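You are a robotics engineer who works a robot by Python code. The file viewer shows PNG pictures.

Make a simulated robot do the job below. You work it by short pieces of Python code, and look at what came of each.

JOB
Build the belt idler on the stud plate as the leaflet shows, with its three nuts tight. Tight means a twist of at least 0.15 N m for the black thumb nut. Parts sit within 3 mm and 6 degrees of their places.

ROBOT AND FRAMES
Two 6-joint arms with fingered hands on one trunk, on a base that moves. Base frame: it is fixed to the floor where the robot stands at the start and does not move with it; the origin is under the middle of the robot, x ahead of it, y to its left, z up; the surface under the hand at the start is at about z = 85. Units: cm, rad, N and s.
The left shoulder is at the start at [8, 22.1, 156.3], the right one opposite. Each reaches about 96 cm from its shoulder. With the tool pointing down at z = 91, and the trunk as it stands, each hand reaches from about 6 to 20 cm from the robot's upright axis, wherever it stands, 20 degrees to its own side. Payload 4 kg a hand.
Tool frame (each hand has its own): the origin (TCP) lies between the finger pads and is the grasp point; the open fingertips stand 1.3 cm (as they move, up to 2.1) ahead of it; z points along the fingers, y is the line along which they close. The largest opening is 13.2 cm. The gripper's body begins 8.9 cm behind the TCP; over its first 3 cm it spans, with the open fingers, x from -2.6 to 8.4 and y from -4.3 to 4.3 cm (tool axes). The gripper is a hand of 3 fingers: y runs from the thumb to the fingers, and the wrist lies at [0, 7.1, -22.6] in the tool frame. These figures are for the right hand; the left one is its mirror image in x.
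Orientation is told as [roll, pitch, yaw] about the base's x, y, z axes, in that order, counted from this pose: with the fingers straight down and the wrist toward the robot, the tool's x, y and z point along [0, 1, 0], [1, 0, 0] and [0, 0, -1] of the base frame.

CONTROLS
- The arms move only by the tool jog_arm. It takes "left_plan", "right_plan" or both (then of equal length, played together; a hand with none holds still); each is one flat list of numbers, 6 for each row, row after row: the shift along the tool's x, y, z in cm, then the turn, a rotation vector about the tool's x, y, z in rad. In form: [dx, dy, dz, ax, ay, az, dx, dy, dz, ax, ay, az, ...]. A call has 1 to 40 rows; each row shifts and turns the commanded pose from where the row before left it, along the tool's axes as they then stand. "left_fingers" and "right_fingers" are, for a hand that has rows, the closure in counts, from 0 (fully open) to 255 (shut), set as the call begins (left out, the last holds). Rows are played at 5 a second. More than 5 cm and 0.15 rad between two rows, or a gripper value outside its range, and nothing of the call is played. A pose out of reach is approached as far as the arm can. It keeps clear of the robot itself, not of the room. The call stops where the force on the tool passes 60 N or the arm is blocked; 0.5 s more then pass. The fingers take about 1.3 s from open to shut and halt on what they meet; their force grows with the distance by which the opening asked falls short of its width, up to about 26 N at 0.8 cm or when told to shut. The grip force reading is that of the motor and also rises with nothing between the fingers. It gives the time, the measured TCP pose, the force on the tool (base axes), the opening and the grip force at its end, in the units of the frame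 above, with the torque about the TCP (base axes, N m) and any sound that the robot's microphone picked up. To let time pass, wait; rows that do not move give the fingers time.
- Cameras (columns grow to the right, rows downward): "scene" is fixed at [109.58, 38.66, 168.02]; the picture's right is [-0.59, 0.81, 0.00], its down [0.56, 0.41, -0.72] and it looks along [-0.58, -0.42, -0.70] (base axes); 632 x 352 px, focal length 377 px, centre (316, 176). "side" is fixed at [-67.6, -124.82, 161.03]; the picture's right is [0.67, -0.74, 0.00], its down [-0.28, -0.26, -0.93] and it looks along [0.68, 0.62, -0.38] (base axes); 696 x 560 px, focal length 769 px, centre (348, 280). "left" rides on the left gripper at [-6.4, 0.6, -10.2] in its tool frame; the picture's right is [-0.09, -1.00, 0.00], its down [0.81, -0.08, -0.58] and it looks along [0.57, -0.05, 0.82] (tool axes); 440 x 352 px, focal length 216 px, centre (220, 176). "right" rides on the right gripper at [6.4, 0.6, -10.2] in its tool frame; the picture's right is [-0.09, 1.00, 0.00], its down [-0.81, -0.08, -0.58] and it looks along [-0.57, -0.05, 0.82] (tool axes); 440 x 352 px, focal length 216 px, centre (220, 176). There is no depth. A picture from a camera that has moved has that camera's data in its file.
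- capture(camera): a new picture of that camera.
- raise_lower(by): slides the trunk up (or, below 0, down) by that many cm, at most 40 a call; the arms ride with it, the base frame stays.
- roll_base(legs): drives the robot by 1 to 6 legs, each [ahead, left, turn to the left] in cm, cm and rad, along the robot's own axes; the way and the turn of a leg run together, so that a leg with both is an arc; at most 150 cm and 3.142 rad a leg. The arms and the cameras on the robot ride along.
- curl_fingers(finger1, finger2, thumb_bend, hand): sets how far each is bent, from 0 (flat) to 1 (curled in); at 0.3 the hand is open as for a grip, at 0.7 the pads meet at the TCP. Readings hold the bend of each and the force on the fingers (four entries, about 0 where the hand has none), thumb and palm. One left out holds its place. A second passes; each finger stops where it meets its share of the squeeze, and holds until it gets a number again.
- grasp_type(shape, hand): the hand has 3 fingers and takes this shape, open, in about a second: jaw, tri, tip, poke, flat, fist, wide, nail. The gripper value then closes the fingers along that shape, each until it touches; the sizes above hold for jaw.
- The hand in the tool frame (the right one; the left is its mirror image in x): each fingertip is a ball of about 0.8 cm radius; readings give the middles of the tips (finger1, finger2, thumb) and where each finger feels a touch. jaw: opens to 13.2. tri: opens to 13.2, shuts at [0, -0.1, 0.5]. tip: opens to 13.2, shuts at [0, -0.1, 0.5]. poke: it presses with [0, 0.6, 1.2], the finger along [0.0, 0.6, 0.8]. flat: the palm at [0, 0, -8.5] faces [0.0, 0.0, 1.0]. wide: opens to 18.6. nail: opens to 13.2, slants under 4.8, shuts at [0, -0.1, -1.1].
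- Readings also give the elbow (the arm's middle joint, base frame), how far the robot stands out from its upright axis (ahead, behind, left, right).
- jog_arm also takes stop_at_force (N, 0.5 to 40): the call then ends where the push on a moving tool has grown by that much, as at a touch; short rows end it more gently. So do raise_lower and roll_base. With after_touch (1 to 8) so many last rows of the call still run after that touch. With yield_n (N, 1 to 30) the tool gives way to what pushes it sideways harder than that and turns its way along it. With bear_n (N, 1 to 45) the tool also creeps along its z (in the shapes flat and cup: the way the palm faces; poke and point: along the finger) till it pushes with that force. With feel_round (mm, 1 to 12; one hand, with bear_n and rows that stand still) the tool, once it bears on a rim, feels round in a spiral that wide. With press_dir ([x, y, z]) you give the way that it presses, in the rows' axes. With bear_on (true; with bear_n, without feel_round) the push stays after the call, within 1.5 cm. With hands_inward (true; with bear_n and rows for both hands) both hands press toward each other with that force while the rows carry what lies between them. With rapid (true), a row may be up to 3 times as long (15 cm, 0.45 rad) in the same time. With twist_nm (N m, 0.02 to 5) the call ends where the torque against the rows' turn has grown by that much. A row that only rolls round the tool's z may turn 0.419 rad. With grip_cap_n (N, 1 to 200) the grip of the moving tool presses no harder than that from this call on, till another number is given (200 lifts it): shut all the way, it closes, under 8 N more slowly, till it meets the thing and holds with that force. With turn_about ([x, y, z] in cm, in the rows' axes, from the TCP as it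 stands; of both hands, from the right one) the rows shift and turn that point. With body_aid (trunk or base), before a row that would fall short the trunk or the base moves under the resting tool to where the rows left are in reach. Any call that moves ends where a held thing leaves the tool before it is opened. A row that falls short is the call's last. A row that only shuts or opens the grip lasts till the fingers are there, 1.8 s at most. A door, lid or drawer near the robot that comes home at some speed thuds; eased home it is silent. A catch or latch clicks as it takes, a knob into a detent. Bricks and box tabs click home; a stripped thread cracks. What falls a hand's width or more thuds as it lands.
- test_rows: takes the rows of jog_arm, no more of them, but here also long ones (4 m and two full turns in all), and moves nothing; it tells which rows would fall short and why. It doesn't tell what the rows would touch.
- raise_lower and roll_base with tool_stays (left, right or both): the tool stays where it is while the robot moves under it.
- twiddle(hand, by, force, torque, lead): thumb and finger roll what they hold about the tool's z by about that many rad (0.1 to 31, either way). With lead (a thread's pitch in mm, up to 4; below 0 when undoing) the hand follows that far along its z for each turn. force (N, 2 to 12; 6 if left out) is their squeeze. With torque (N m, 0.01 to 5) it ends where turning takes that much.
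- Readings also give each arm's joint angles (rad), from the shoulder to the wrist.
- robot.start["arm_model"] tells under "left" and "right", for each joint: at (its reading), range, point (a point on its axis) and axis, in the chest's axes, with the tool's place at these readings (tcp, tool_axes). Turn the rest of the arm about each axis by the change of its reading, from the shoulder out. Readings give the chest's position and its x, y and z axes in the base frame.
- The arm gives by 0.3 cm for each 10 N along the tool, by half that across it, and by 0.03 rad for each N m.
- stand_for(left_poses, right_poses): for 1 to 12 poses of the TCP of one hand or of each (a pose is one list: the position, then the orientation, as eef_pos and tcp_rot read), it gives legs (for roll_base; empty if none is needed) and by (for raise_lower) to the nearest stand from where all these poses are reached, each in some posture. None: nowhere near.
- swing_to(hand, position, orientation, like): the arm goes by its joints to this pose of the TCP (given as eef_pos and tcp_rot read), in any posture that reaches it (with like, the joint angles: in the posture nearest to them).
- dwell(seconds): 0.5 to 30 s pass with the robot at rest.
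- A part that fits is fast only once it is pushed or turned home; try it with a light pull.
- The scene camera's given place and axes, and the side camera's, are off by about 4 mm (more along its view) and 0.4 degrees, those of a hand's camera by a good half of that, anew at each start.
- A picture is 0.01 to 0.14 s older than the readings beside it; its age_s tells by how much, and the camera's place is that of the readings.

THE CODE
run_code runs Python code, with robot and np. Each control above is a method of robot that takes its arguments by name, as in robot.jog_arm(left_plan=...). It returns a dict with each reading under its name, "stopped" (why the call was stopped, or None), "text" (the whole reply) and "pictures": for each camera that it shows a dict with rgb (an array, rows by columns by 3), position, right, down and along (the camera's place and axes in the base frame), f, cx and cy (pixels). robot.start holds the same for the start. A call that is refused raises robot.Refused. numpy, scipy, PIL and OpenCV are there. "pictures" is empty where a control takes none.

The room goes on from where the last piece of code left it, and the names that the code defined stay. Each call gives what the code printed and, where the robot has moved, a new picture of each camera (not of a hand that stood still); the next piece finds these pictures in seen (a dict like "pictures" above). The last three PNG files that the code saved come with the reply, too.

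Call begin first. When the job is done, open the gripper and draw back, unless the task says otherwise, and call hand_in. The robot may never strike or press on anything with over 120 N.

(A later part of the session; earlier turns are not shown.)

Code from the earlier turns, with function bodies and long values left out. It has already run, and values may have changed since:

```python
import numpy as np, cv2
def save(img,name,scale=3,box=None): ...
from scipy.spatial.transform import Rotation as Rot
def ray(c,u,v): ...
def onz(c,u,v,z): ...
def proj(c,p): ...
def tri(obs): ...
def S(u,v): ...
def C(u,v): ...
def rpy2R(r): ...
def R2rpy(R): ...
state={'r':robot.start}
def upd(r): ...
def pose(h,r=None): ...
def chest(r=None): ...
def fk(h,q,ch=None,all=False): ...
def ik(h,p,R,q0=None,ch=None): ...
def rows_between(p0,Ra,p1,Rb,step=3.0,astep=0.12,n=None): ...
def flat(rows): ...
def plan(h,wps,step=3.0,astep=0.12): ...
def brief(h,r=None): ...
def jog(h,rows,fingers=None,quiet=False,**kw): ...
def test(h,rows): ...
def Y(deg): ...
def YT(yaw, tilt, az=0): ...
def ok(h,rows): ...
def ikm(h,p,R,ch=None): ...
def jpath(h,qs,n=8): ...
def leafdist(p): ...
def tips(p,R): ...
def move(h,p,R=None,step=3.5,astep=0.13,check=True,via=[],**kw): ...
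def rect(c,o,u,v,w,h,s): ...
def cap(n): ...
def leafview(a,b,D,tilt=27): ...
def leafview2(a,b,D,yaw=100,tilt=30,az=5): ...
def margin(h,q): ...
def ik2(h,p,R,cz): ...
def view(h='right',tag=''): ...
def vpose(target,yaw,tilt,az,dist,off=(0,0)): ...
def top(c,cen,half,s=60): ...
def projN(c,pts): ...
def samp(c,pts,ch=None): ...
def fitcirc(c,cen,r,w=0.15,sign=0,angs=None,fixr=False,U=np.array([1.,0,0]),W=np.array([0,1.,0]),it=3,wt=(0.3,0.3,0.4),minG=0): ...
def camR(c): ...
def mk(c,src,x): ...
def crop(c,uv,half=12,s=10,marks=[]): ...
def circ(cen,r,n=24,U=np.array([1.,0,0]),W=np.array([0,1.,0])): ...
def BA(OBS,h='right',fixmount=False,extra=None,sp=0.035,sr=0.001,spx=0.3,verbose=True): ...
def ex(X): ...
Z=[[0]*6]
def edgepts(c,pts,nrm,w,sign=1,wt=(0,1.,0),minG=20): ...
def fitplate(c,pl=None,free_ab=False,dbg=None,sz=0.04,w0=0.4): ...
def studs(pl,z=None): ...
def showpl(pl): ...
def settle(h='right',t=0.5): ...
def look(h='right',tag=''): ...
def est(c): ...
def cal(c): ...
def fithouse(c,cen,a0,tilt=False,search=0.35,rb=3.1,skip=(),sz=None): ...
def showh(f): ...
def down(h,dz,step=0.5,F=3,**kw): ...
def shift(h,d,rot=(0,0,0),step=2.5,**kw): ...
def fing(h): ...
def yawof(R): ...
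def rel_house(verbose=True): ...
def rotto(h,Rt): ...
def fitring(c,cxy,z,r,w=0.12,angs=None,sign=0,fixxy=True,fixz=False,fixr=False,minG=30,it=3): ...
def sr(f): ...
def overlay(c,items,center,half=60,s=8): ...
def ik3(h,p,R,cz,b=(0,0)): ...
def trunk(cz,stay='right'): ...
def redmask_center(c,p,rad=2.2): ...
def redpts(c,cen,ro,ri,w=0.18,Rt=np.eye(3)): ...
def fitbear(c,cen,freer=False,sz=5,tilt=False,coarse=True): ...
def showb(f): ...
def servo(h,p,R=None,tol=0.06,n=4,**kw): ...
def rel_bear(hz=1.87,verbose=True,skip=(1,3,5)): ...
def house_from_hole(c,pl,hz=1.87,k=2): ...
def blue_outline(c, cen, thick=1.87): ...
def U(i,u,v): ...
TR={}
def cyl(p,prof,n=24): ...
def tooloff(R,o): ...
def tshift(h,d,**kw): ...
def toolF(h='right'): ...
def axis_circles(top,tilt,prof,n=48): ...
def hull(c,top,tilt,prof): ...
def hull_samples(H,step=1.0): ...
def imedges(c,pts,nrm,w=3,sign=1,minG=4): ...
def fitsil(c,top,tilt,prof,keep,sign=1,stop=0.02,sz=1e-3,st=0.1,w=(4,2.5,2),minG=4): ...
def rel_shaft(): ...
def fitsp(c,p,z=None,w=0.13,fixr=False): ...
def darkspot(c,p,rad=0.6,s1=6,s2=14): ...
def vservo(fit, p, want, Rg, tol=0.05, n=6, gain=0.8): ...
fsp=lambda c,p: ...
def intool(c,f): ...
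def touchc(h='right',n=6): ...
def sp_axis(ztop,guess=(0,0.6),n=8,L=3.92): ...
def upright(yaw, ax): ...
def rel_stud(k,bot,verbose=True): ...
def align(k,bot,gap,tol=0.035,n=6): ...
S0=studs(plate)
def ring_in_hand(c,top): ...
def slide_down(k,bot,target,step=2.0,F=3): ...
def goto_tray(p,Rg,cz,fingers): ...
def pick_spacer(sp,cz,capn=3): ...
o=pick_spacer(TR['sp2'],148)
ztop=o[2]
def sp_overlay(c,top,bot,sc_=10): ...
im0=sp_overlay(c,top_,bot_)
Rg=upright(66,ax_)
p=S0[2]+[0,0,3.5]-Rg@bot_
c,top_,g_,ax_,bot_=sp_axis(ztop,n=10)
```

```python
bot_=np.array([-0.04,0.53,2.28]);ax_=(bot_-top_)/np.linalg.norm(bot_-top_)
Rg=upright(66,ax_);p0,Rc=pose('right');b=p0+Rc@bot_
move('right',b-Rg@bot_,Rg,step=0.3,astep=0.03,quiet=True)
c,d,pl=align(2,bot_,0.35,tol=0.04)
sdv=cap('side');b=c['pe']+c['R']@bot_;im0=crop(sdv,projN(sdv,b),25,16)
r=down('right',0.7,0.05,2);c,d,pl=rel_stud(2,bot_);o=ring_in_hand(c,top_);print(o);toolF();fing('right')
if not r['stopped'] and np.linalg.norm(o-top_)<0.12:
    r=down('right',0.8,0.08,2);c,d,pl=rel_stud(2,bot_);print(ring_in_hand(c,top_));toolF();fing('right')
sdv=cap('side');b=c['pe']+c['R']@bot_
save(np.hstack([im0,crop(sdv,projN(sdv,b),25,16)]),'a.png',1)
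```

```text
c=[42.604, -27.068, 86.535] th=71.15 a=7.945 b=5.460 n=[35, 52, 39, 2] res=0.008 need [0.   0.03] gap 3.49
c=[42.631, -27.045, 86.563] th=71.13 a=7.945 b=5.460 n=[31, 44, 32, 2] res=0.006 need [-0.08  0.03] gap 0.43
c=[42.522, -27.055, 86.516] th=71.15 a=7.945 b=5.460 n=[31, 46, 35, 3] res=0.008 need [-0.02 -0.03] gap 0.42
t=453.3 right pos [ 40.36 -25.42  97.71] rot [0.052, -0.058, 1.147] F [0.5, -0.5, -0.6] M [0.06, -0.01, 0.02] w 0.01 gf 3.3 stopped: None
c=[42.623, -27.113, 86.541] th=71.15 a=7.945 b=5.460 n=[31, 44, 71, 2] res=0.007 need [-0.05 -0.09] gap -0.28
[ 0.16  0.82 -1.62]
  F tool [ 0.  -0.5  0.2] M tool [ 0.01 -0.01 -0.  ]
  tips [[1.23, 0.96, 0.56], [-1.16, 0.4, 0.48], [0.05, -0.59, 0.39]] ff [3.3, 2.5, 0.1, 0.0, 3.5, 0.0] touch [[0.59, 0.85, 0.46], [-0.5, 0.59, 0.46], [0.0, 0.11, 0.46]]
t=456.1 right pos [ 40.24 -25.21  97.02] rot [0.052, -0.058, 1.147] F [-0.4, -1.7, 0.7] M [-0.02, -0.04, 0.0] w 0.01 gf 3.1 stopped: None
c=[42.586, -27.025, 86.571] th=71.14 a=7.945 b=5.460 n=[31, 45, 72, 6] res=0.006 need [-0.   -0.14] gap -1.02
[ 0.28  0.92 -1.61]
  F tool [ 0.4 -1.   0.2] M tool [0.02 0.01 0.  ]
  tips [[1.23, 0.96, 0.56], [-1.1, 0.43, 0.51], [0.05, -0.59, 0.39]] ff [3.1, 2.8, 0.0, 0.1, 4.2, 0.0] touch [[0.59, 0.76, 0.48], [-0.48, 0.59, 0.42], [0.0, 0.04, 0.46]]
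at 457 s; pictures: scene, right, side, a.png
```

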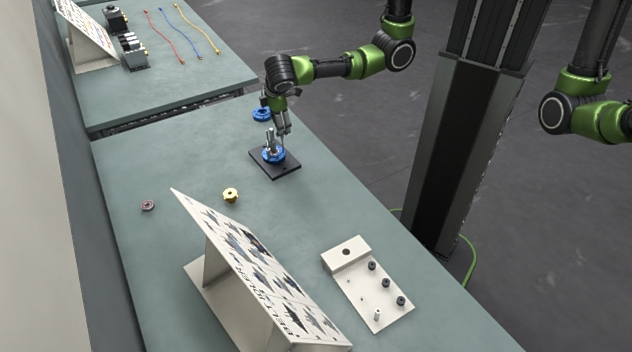

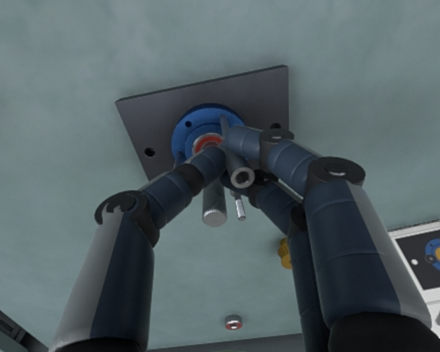

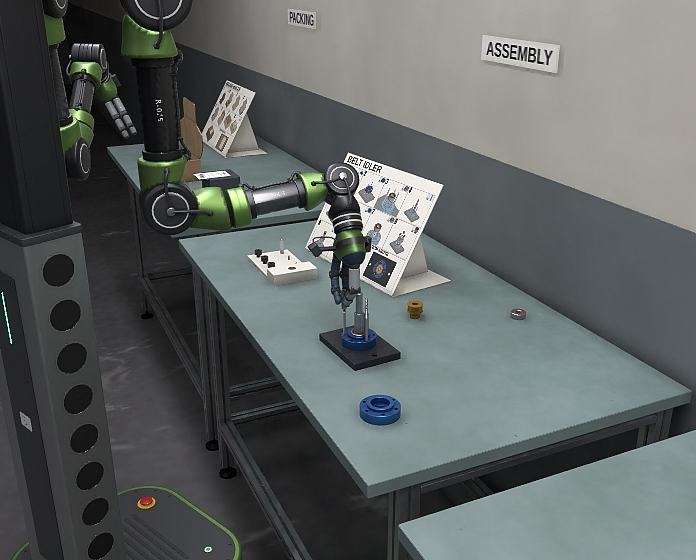

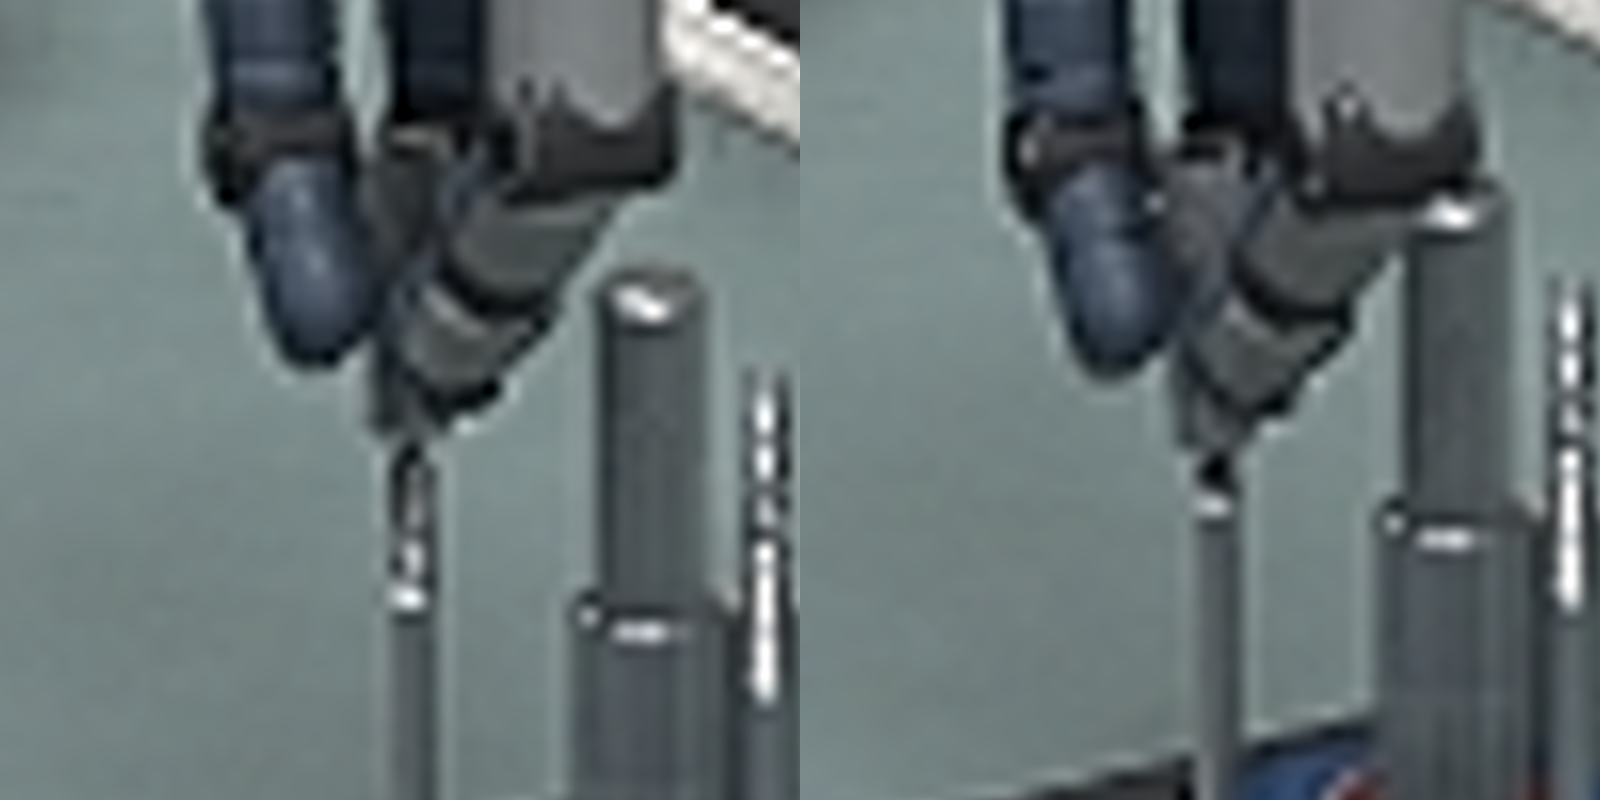

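```python
shift('right',d*[1,1,0]*1.1,step=0.1,quiet=True)
c,d,pl=rel_stud(2,bot_);print(ring_in_hand(c,top_));toolF()
c,d,pl=slide_down(2,bot_,-7.25,step=1.6);print(ring_in_hand(c,top_));fing('right');toolF()
save(c,'a.png',3)
```

```text
c=[42.661, -27.045, 86.58] th=71.15 a=7.945 b=5.460 n=[32, 43, 67, 6] res=0.006 need [ 0.04 -0.01] gap -1.12
[ 0.2   0.82 -1.62]
  F tool [ 0.   0.  -0.1] M tool [-0.03 -0.02 -0.01]
c=[42.662, -27.042, 86.58] th=71.17 a=7.945 b=5.460 n=[31, 44, 74, 6] res=0.007 need [ 0.04 -0.01] gap -1.12
t=460.1 right pos [ 40.28 -25.51  95.33] rot [0.052, -0.058, 1.147] F [0.1, 0.4, 0.1] M [-0.02, 0.01, 0.0] w 0.01 gf 2.9 stopped: None
c=[42.609, -27.078, 86.48] th=71.15 a=7.945 b=5.460 n=[30, 40, 67, 12] res=0.007 need [0.07 0.02] gap -2.69
t=462.6 right pos [ 40.18 -25.32  93.84] rot [0.052, -0.058, 1.147] F [0.8, -0.7, 0.2] M [-0.03, 0.01, -0.02] w 0.01 gf 2.8 stopped: None
c=[42.541, -27.055, 86.6] th=71.14 a=7.945 b=5.460 n=[29, 37, 74, 19] res=0.006 need [ 0.05 -0.05] gap -4.25
t=465.1 right pos [ 40.31 -25.36  91.97] rot [0.052, -0.058, 1.147] F [-0.6, -1.0, 0.0] M [-0.02, 0.05, 0.03] w 0.01 gf 3.1 stopped: None
c=[42.621, -27.088, 86.473] th=71.10 a=7.945 b=5.460 n=[26, 32, 71, 23] res=0.007 need [ 0.02 -0.04] gap -5.95
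t=467.0 right pos [ 40.33 -25.4   90.94] rot [0.054, -0.057, 1.147] F [-1.9, -0.5, 0.8] M [-0.01, -0.01, 0.0] w 0.01 gf 3.7 stopped: None
c=[42.561, -27.083, 86.504] th=71.09 a=7.945 b=5.460 n=[26, 29, 74, 21] res=0.007 need [-0.06  0.  ] gap -7.05
[ 0.06  0.83 -1.63]
  tips [[1.23, 0.96, 0.56], [-1.1, 0.43, 0.51], [0.05, -0.59, 0.39]] ff [4.4, 2.3, 0.0, 0.0, 4.4, 0.0] touch [[0.63, 0.74, 0.49], [-0.49, 0.47, 0.42], [0.01, 0.12, 0.45]]
  F tool [ 1.9 -1.1 -1.1] M tool [0.   0.01 0.01]
at 468 s; pictures: scene, right, side, a.png
```

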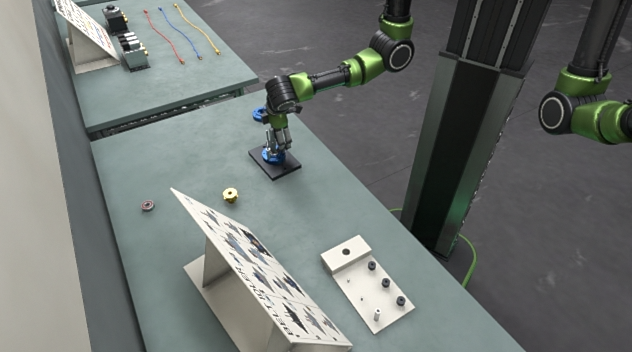

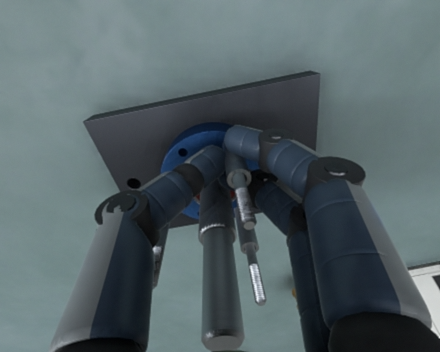

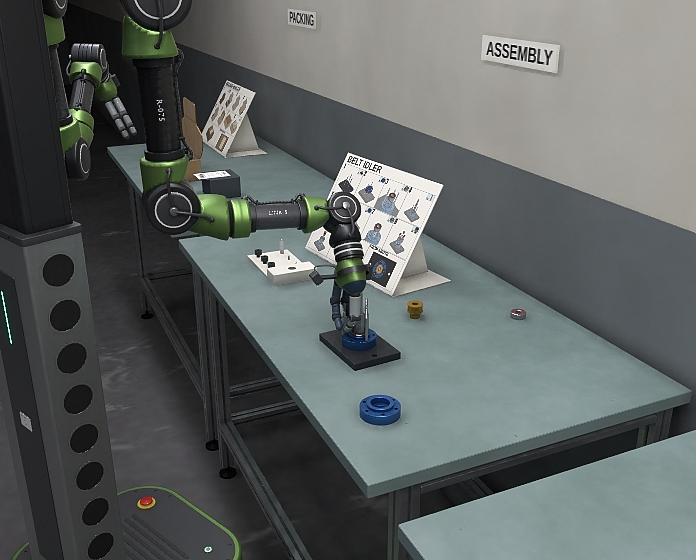

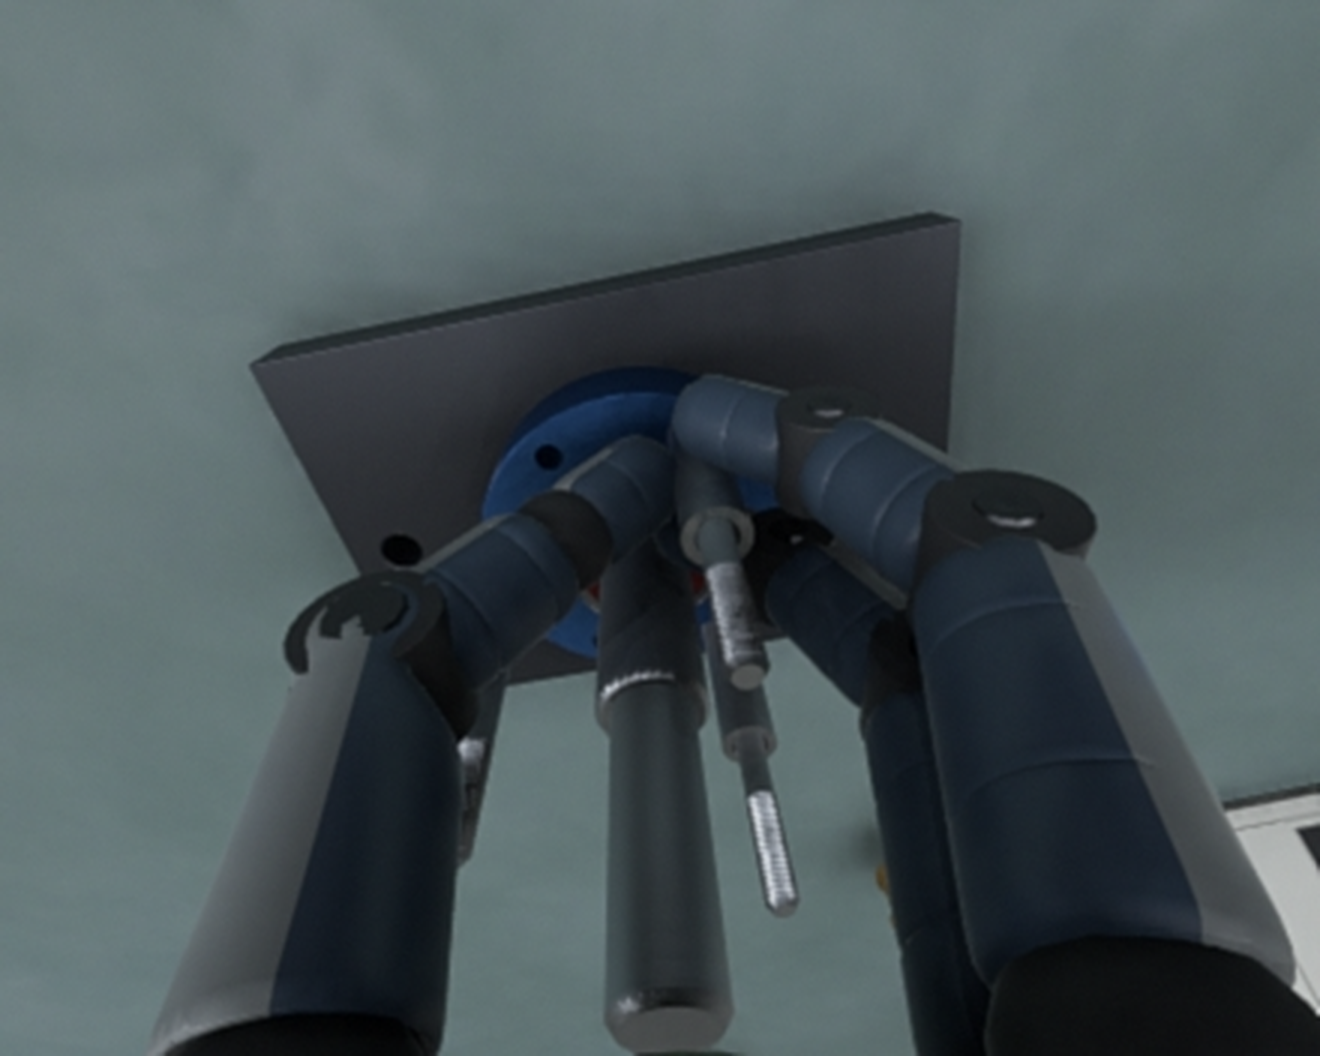

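```python
jog('right',Z*7,fingers=212);fing('right')
shift('right',[0,0,11],step=0.6,stop_at_force=4)
c=look();pl=fitplate(c);print(showpl(pl))
sdv=cap('side');save(crop(sdv,projN(sdv,[42.6,-27.1,92]),40,10),'a.png',1)
yaws=[150,160,165,170,175,180,186]
for b in((0,0),(-4,-10),(-6,-14),(-8,-18)):
  for n,p in(('Ahi',(41.6,-30,102)),('Alo',(41.6,-30,91)),('h2',(25.8,-47,87))):
        print(b,f'{n:8s}',' '.join(f"{ik3('right',p,Y(y),156,b)[0]:5.2f}" for y in yaws))
o=pick_spacer(TR['sp3'],145)
ztop=o[2]
shift('right',[0,0,0.7],step=0.2,stop_at_force=4);settle(t=4);fing('right')
c,top_,g_,ax_,bot_=sp_axis(ztop,n=4)
```

```text
t=469.7 right pos [ 40.36 -25.48  90.92] rot [0.052, -0.058, 1.147] F [0.0, -0.1, -0.3] M [-0.01, -0.03, -0.01] w 2.23 gf 0.0 stopped: None
  tips [[1.16, 1.87, 0.53], [-1.22, 1.9, 0.47], [0.02, -1.99, 0.35]] ff [0.0, 0.0, 0.0, 0.1, 0.0, 0.0] touch None
t=474.6 right pos [ 40.3  -25.49 102.06] rot [0.052, -0.058, 1.147] F [0.5, -0.5, -0.3] M [-0.07, 0.01, 0.02] w 2.23 gf 0.0 stopped: None
c=[42.576, -27.155, 86.588] th=71.14 a=7.945 b=5.460 n=[38, 45, 76, 18] res=0.009
(0, 0) Ahi       0.23  0.01 -1.00 -1.00  0.06  0.17  0.30
(0, 0) Alo       0.33  0.05 -1.00 -1.00  0.11  0.25  0.41
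(0, 0) h2        0.63  0.75  0.74  0.72  0.71  0.70  0.69
(-4, -10) Ahi       0.55  0.35  0.25  0.15  0.04 -1.00 -1.00
(-4, -10) Alo       0.70  0.48  0.36  0.22  0.09 -1.00 -1.00
(-4, -10) h2        0.04  0.39  0.55  0.68  0.73  0.74  0.75
(-6, -14) Ahi       0.63  0.46  0.36  0.26  0.15  0.05 -1.00
(-6, -14) Alo       0.81  0.60  0.49  0.36  0.23  0.10 -1.00
(-6, -14) h2        0.05  0.05  0.23  0.40  0.56  0.70  0.72
(-8, -18) Ahi       0.61  0.54  0.45  0.35  0.25  0.15  0.02
(-8, -18) Alo       0.89  0.70  0.59  0.48  0.36  0.23  0.07
(-8, -18) h2        0.38  0.03 -1.00  0.06  0.24  0.41  0.59
chest [6.75, 17.81, 145.19] elbow [24.98, 0.14, 109.28] stopped None
t=483.8 right pos [70.99 26.86 92.05] rot [0.0, -0.008, 2.75] F [0.5, 0.7, -0.1] M [0.01, -0.01, -0.01] w 2.61 gf 0.1 stopped: None
  vs [-0.    0.25  2.11] r 0.349 63 pe [71.   26.82 91.89]
  vs [-0.12  0.5   2.3 ] r 0.35 64 pe [71.13 26.73 92.09]
  vs [-0.06  0.52  2.3 ] r 0.352 64 pe [71.16 26.77 92.09]
  vs [-0.07  0.52  2.3 ] r 0.352 63 pe [71.16 26.77 92.09]
  vs [-0.05  0.44 -1.56] r 0.36 62 pe [71.04 26.94 88.22]
  vs [ 0.04  0.54 -1.56] r 0.359 63 pe [71.3  26.93 88.22]
t=492.9 right pos [71.28 26.89 88.2 ] rot [-0.003, 0.004, 2.749] F [-0.7, 0.1, -0.3] M [-0.01, 0.0, 0.0] w 0.0 gf 3.1 stopped: None
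  tips [[1.25, 0.9, 0.6], [-1.24, 0.76, 0.49], [-0.01, -0.85, 0.44]] ff [2.3, 2.0, 0.0, 0.0, 3.2, 0.0] touch [[0.6, 0.61, 0.62], [-0.58, 0.44, 0.55], [0.07, -0.08, 0.4]]
gripped [-0.03  0.45 -1.57] [-0.02  0.49  0.53] 0.5957943893627231
t=496.8 right pos [71.24 26.87 88.67] rot [-0.003, 0.004, 2.749] F [-0.1, -0.2, 0.3] M [0.0, -0.01, 0.01] w 0.0 gf 2.5 stopped: None
  tips [[1.25, 0.9, 0.6], [-1.25, 0.67, 0.51], [-0.01, -0.85, 0.44]] ff [2.3, 2.2, 0.0, 0.0, 3.3, 0.0] touch [[0.7, 0.64, 0.58], [-0.64, 0.52, 0.45], [-0.06, -0.11, 0.45]]
top [-0.02  0.5  -1.57] r 0.359 grip [0.01 0.53 0.5 ] 0.607 lean deg [0.7 0.8] bottom [0.03 0.55 2.35]
at 503 s; pictures: scene, right, left, side, a.png
```

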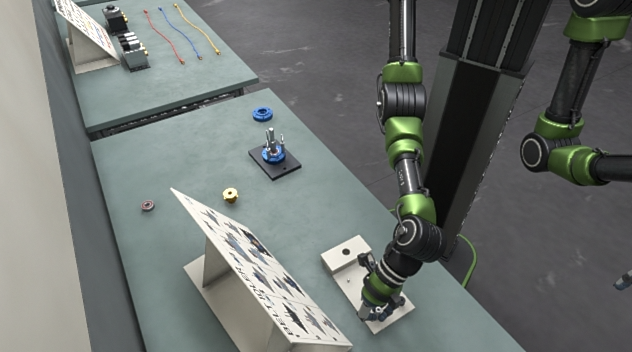

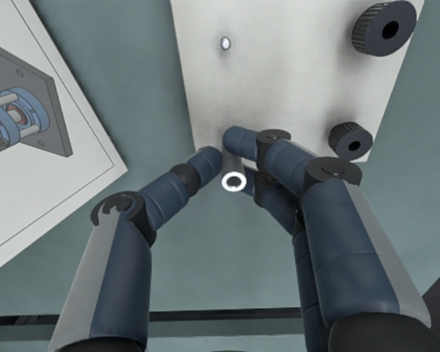

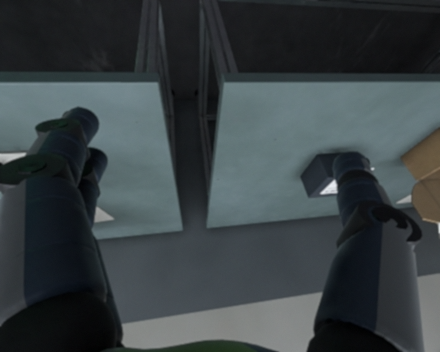

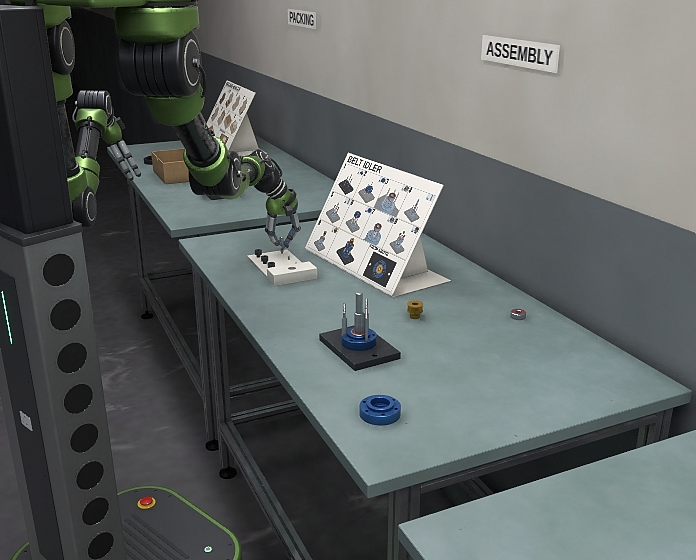

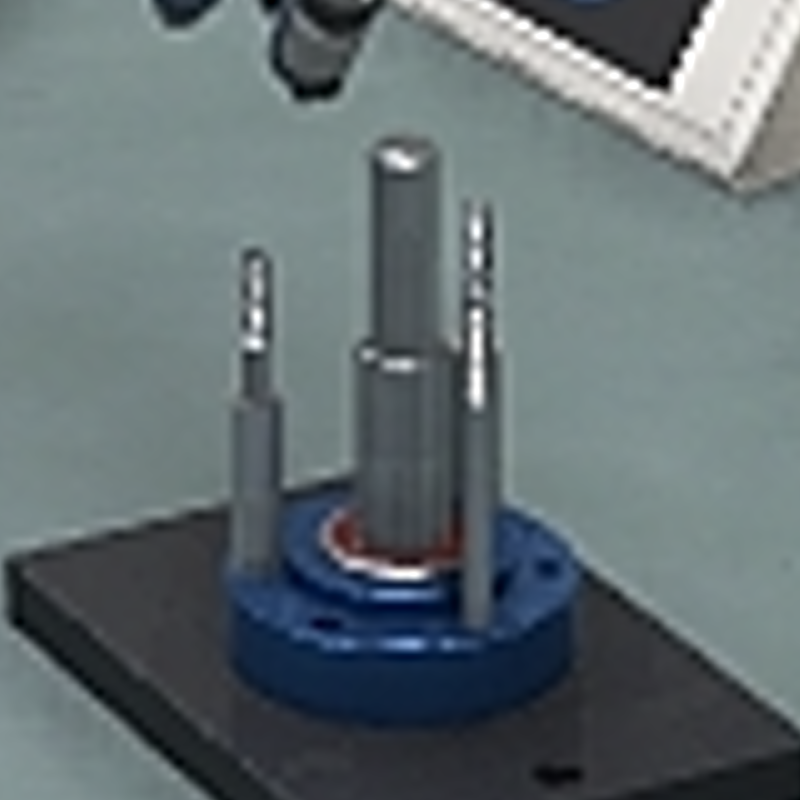

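```python
shift('right',[0,0,3],step=0.4,stop_at_force=4)
move('right',[62,14,103],Y(160),via=[([69,24,97],None)],step=2.5)
trunk(156)
def drive_to(x,y,**kw):
    b=state['r']['robot x, y, heading']
    r=upd(robot.roll_base(legs=[[float(x-b[0]),float(y-b[1]),float(-b[2])]],**kw));print('base',r['robot x, y, heading'],r['stopped'],r['right_eef_pos']);return r
drive_to(-7,-15)
fing('right')
c,top_,g_,ax_,bot_=sp_axis(ztop,(0,0.5),n=6)
Rg=upright(172,ax_)
p=S0[0]+[0,0,3.5]-Rg@bot_
move('right',p,Rg,via=[(p+[0,0,0.8],Rg)],step=2)
c,top_,g_,ax_,bot_=sp_axis(ztop,(0,0.5),n=10);print('axis in base',c['R']@ax_*57.3);fing('right')
save(sp_overlay(c,top_,bot_),'a.png',1)
```

```text
t=505.8 right pos [71.36 26.93 91.74] rot [-0.003, 0.004, 2.749] F [-0.1, -0.6, 0.1] M [0.01, 0.05, 0.01] w 0.0 gf 3.0 stopped: None
t=508.2 right pos [ 61.99  14.04 102.91] rot [0.002, 0.0, 2.789] F [0.6, 0.8, 0.1] M [-0.01, 0.03, 0.01] w 0.0 gf 2.8 stopped: None
chest [6.71, 17.97, 155.54] elbow [24.6, 1.16, 119.77] stopped None
base [-6.38, -14.69, 0.003] None [48.66, -18.69, 103.01]
  tips [[1.18, 0.82, 0.54], [-1.25, 0.67, 0.51], [-0.01, -0.85, 0.44]] ff [2.4, 2.4, 0.1, 0.1, 2.9, 0.0] touch [[0.68, 0.58, 0.58], [-0.6, 0.43, 0.48], [0.0, -0.14, 0.38]]
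top [-0.01  0.56 -1.57] r 0.351 grip [-0.    0.48  0.45] 0.597 lean deg [ 0.2 -2.1] bottom [0.01 0.42 2.35]
t=519.2 right pos [ 42.29 -30.24 101.5 ] rot [-0.003, -0.038, 3.002] F [0.4, -0.8, 0.7] M [0.01, 0.0, -0.01] w 0.0 gf 2.8 stopped: None
top [-0.01  0.56 -1.57] r 0.352 grip [0.02 0.52 0.47] 0.607 lean deg [ 0.8 -1.2] bottom [0.04 0.48 2.35]
axis in base [ -1.01  -0.46 -57.29]
  tips [[1.18, 0.82, 0.54], [-1.25, 0.67, 0.51], [-0.01, -0.85, 0.44]] ff [2.6, 2.4, 0.0, 0.0, 2.9, 0.1] touch [[0.63, 0.6, 0.56], [-0.55, 0.5, 0.53], [-0.02, -0.04, 0.38]]
at 525 s; pictures: scene, right, left, side, a.png
```

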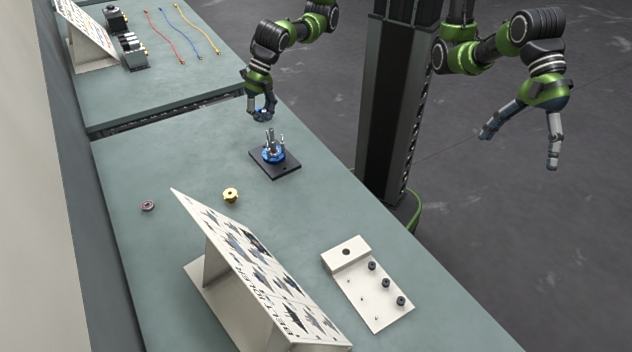

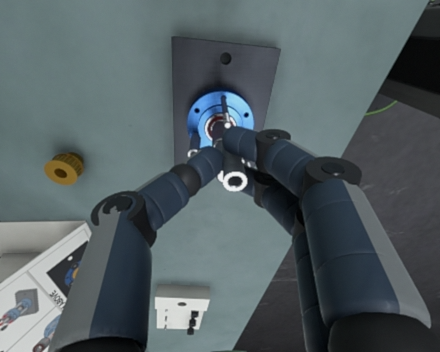

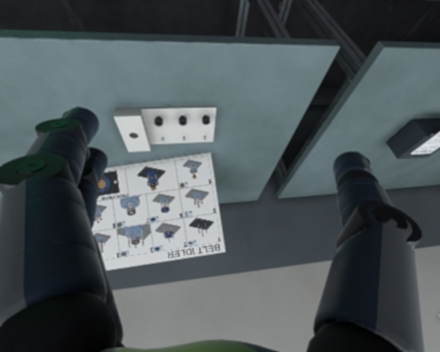

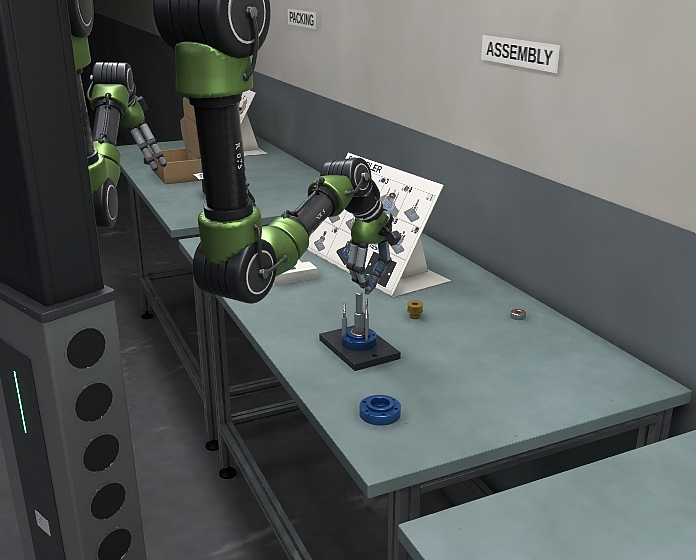

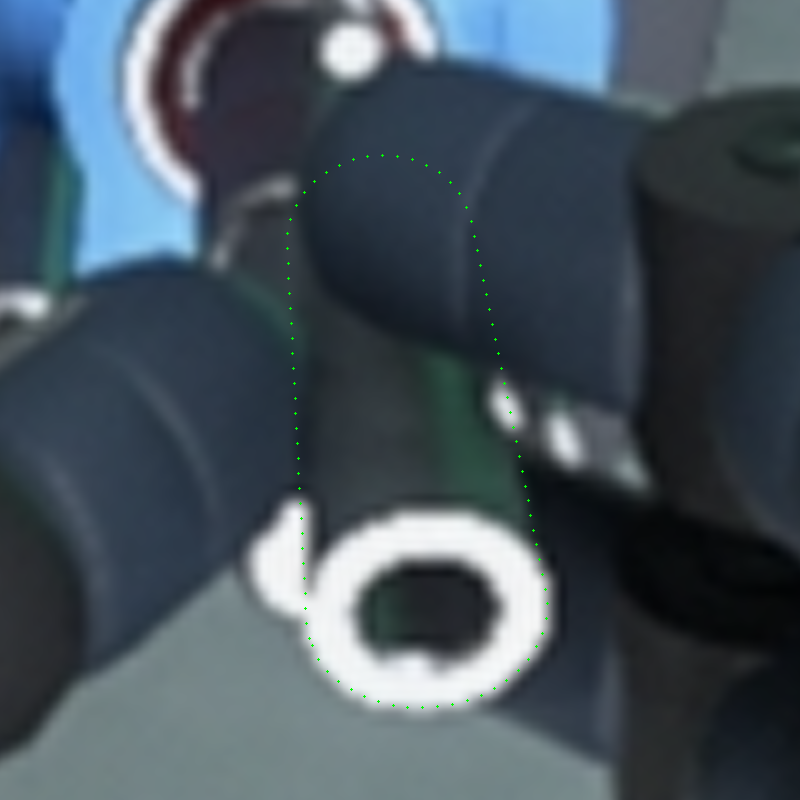

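```python
bot_=np.array([0.03,0.44,2.35])
c,d,pl=align(0,bot_,0.35,tol=0.04)
r=down('right',0.7,0.05,2);c,d,pl=rel_stud(0,bot_);o=ring_in_hand(c,top_);print(o);toolF();fing('right')
if not r['stopped'] and np.linalg.norm(o-top_)<0.15:
    shift('right',d*[.7,.7,0],step=0.1,quiet=True)
    r=down('right',0.8,0.08,2);c,d,pl=rel_stud(0,bot_);print(ring_in_hand(c,top_));toolF();fing('right')
sdv=cap('side');b=c['pe']+c['R']@bot_
save(np.hstack([sp_overlay(c,top_,bot_),crop(sdv,projN(sdv,b),25,16)]),'a.png',1)
```

```text
c=[42.705, -27.214, 86.581] th=71.26 a=7.945 b=5.460 n=[0, 52, 32, 51] res=0.013 need [-0.06  0.07] gap 3.35
c=[42.65, -27.092, 86.646] th=71.16 a=7.945 b=5.460 n=[7, 52, 31, 62] res=0.012 need [0.04 0.08] gap 0.4
c=[42.68, -27.156, 86.535] th=71.11 a=7.945 b=5.460 n=[2, 52, 30, 64] res=0.014 need [-0.01 -0.03] gap 0.42
t=532.4 right pos [ 42.1  -30.12  97.8 ] rot [-0.003, -0.04, 3.0] F [-0.4, -0.1, -1.0] M [0.0, 0.0, 0.0] w 0.0 gf 3.0 stopped: None
c=[42.625, -27.171, 86.61] th=71.17 a=7.945 b=5.460 n=[14, 52, 32, 64] res=0.011 need [-0.   -0.03] gap -0.33
[-0.01  0.57 -1.56]
  F tool [-0.5  0.9 -0.2] M tool [0.03 0.01 0.  ]
  tips [[1.18, 0.82, 0.54], [-1.25, 0.67, 0.51], [-0.01, -0.85, 0.44]] ff [2.6, 2.3, 0.1, 0.0, 3.0, 0.0] touch [[0.57, 0.61, 0.49], [-0.57, 0.53, 0.53], [-0.05, -0.07, 0.35]]
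t=535.7 right pos [ 42.17 -29.94  96.94] rot [-0.003, -0.038, 3.0] F [-1.5, -1.3, 0.3] M [-0.02, 0.01, 0.0] w 0.0 gf 3.1 stopped: None
c=[42.624, -27.041, 86.563] th=71.14 a=7.945 b=5.460 n=[20, 52, 26, 62] res=0.013 need [-0.06 -0.05] gap -1.09
[-0.04  0.48 -1.57]
  F tool [0.8 0.1 0. ] M tool [-0.03  0.02 -0.02]
  tips [[1.18, 0.82, 0.54], [-1.25, 0.67, 0.51], [-0.01, -0.85, 0.44]] ff [3.1, 2.6, 0.0, 0.0, 2.7, 0.0] touch [[0.56, 0.61, 0.59], [-0.54, 0.5, 0.46], [-0.04, 0.01, 0.43]]
at 536 s; pictures: scene, right, side, a.png
```

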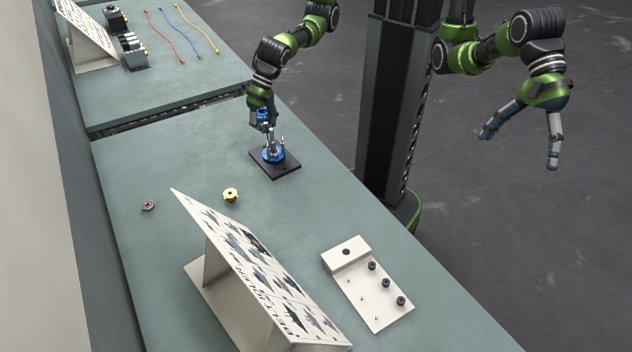

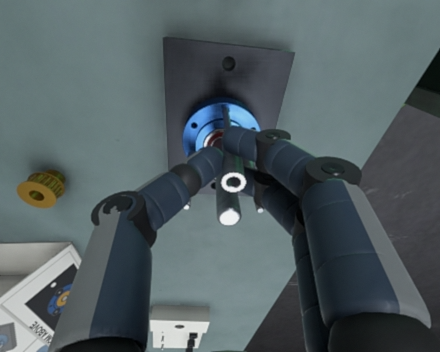

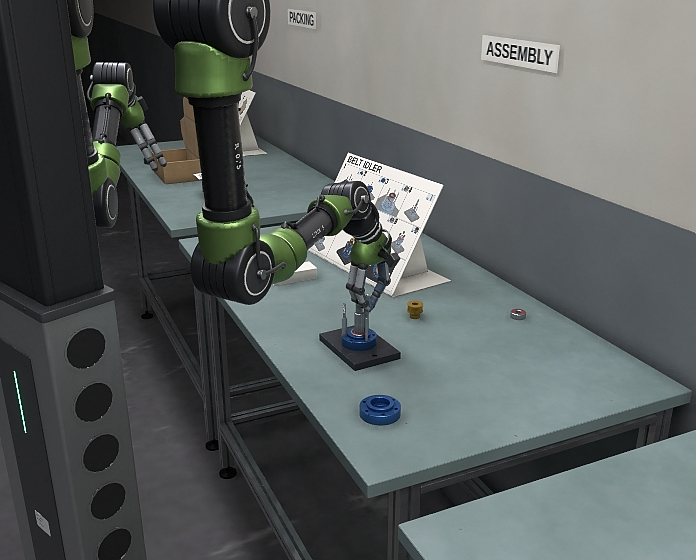

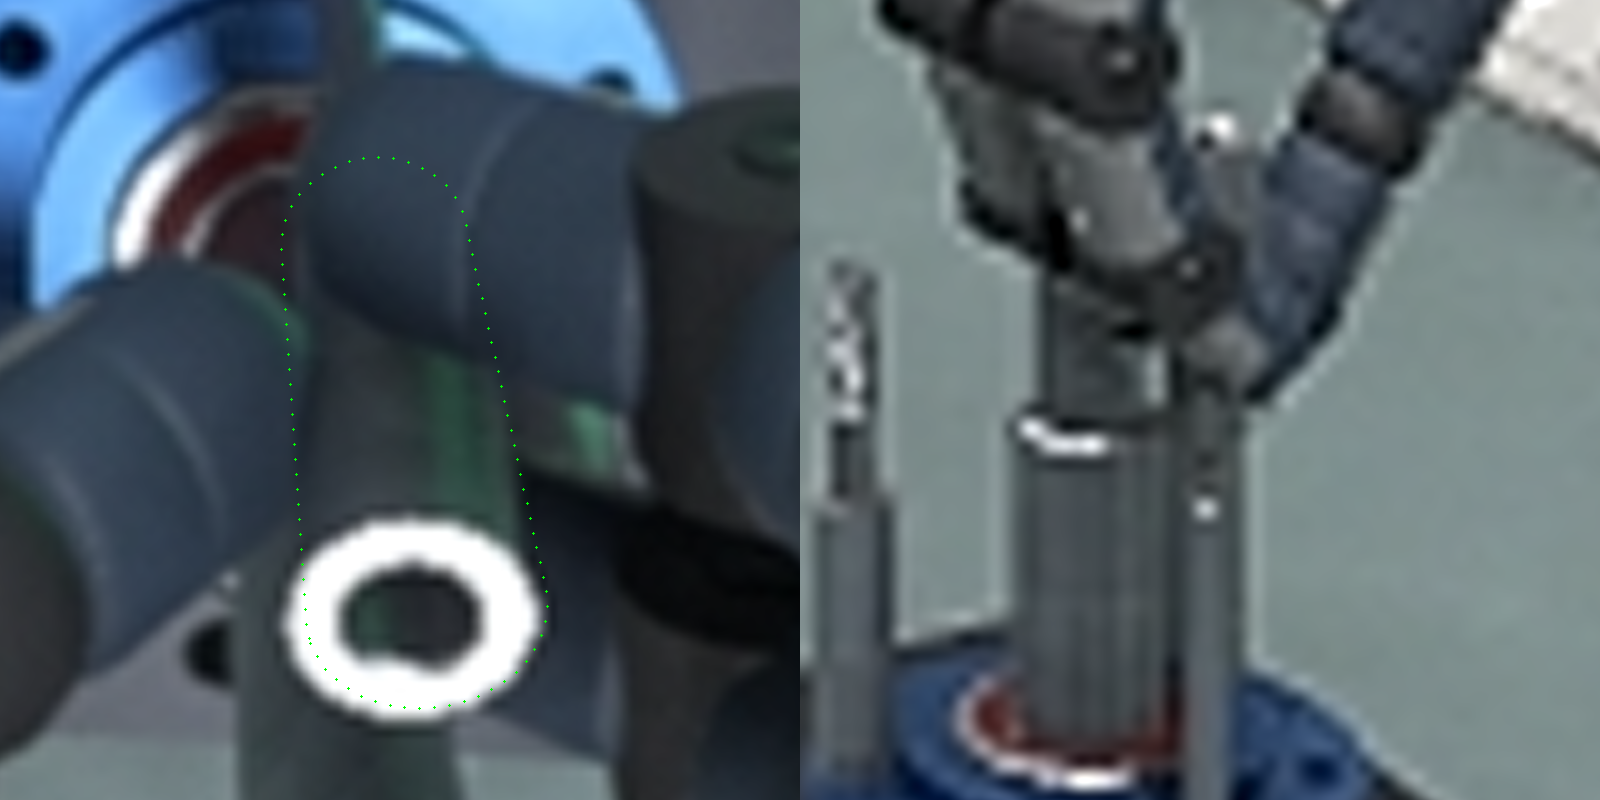

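```python
shift('right',d*[.8,.8,0],step=0.1,quiet=True)
c,d,pl=slide_down(0,bot_,-7.25,step=1.6);print(ring_in_hand(c,top_));fing('right');toolF()
save(c,'a.png',2)
if -d[2]<-6.7:
    jog('right',Z*7,fingers=212);fing('right')
    shift('right',[0,0,11],step=0.6,stop_at_force=4)
    c=look();pl=fitplate(c);print(showpl(pl))
    move('right',[44,-30,102],Y(131),fingers=100)
    c=look();pl=fitplate(c);print(showpl(pl))
    save(crop(c,projN(c,[42.6,-27.1,92]),55,8),'b.png',1)
yaws=[70,85,100,115,130,145]
for b in((-6.4,-14.7),(0,0),(-3,-6)):
  for n,p in(('hi',(42.6,-27,102)),('h2',(25.8,-47,87)),('h2hi',(25.8,-47,102))):
        print(b,f'{n:8s}',' '.join(f"{ik3('right',p,Y(y),156,b)[0]:5.2f}" for y in yaws))
```

```text
c=[42.638, -27.162, 86.529] th=71.16 a=7.945 b=5.460 n=[20, 52, 27, 61] res=0.010 need [-0.01  0.  ] gap -1.13
t=539.0 right pos [ 42.08 -30.03  95.53] rot [-0.003, -0.038, 3.0] F [-0.2, -0.1, -0.1] M [0.04, 0.01, -0.02] w 0.0 gf 2.8 stopped: None
c=[42.673, -27.182, 86.48] th=71.11 a=7.945 b=5.460 n=[23, 52, 31, 57] res=0.011 need [ 0.08 -0.03] gap -2.66
t=541.6 right pos [ 42.18 -30.04  93.69] rot [-0.003, -0.038, 3.0] F [-0.7, 0.5, 0.1] M [0.02, 0.01, -0.01] w 0.0 gf 2.5 stopped: None
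c=[42.694, -27.112, 86.466] th=71.07 a=7.945 b=5.460 n=[22, 52, 27, 53] res=0.009 need [ 0.01 -0.01] gap -4.26
t=543.9 right pos [ 42.08 -30.09  92.3 ] rot [-0.003, -0.04, 3.0] F [-0.2, -0.2, -0.2] M [0.02, 0.02, 0.0] w 0.0 gf 2.5 stopped: None
c=[42.586, -27.11, 86.471] th=71.15 a=7.945 b=5.460 n=[19, 52, 26, 47] res=0.009 need [0.   0.03] gap -5.89
t=546.2 right pos [ 42.15 -30.08  90.96] rot [-0.003, -0.038, 3.0] F [-0.2, 0.5, 0.7] M [0.01, 0.02, 0.04] w 0.0 gf 3.1 stopped: None
c=[42.62, -27.12, 86.475] th=71.08 a=7.945 b=5.460 n=[23, 52, 25, 44] res=0.008 need [-0.04  0.01] gap -7.11
[ 0.    0.61 -1.56]
  tips [[1.18, 0.82, 0.54], [-1.25, 0.67, 0.51], [-0.01, -0.85, 0.44]] ff [3.1, 2.7, 0.1, 0.0, 2.7, 0.1] touch [[0.56, 0.56, 0.43], [-0.44, 0.44, 0.55], [0.06, -0.06, 0.38]]
  F tool [0.4 0.6 0.1] M tool [ 0.    0.02 -0.02]
t=548.9 right pos [ 42.15 -30.07  90.92] rot [-0.003, -0.038, 3.0] F [-0.3, 0.4, -0.3] M [-0.01, 0.02, -0.01] w 2.3 gf 0.0 stopped: None
  tips [[1.2, 1.94, 0.48], [-1.2, 1.89, 0.5], [-0.03, -2.02, 0.37]] ff [0.0, 0.0, 0.0, 0.1, 0.0, 0.1] touch None
t=553.9 right pos [ 42.16 -30.18 101.91] rot [-0.003, -0.038, 3.0] F [-0.6, -0.1, 1.1] M [0.0, 0.02, 0.02] w 2.3 gf 0.0 stopped: None
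c=[42.68, -27.171, 86.537] th=71.13 a=7.945 b=5.460 n=[8, 52, 23, 62] res=0.014
t=556.1 right pos [ 43.89 -29.97 102.11] rot [-0.001, 0.003, 2.29] F [0.7, 0.3, 0.0] M [-0.01, 0.01, 0.0] w 7.98 gf 0.1 stopped: None
c=[42.504, -27.246, 86.633] th=71.37 a=7.945 b=5.460 n=[35, 38, 55, 77] res=0.012
(-6.4, -14.7) hi       -1.00 -1.00  0.10  0.25  0.41  0.56
(-6.4, -14.7) h2        0.43  0.60  0.78  0.75  0.72  0.29
(-6.4, -14.7) h2hi      0.10  0.27  0.36  0.33  0.30  0.17
(0, 0) hi       -1.00  0.12  0.29  0.45  0.51  0.44
(0, 0) h2        0.81  0.86  0.65  0.22  0.02  0.50
(0, 0) h2hi      0.45  0.41  0.39  0.11 -1.00  0.32
(-3, -6) hi       -1.00  0.04  0.19  0.36  0.52  0.56
(-3, -6) h2        0.65  0.83  0.79  0.60  0.13  0.13
(-3, -6) h2hi      0.32  0.39  0.36  0.33  0.05  0.05
at 557 s; pictures: scene, right, side, a.png, b.png
```

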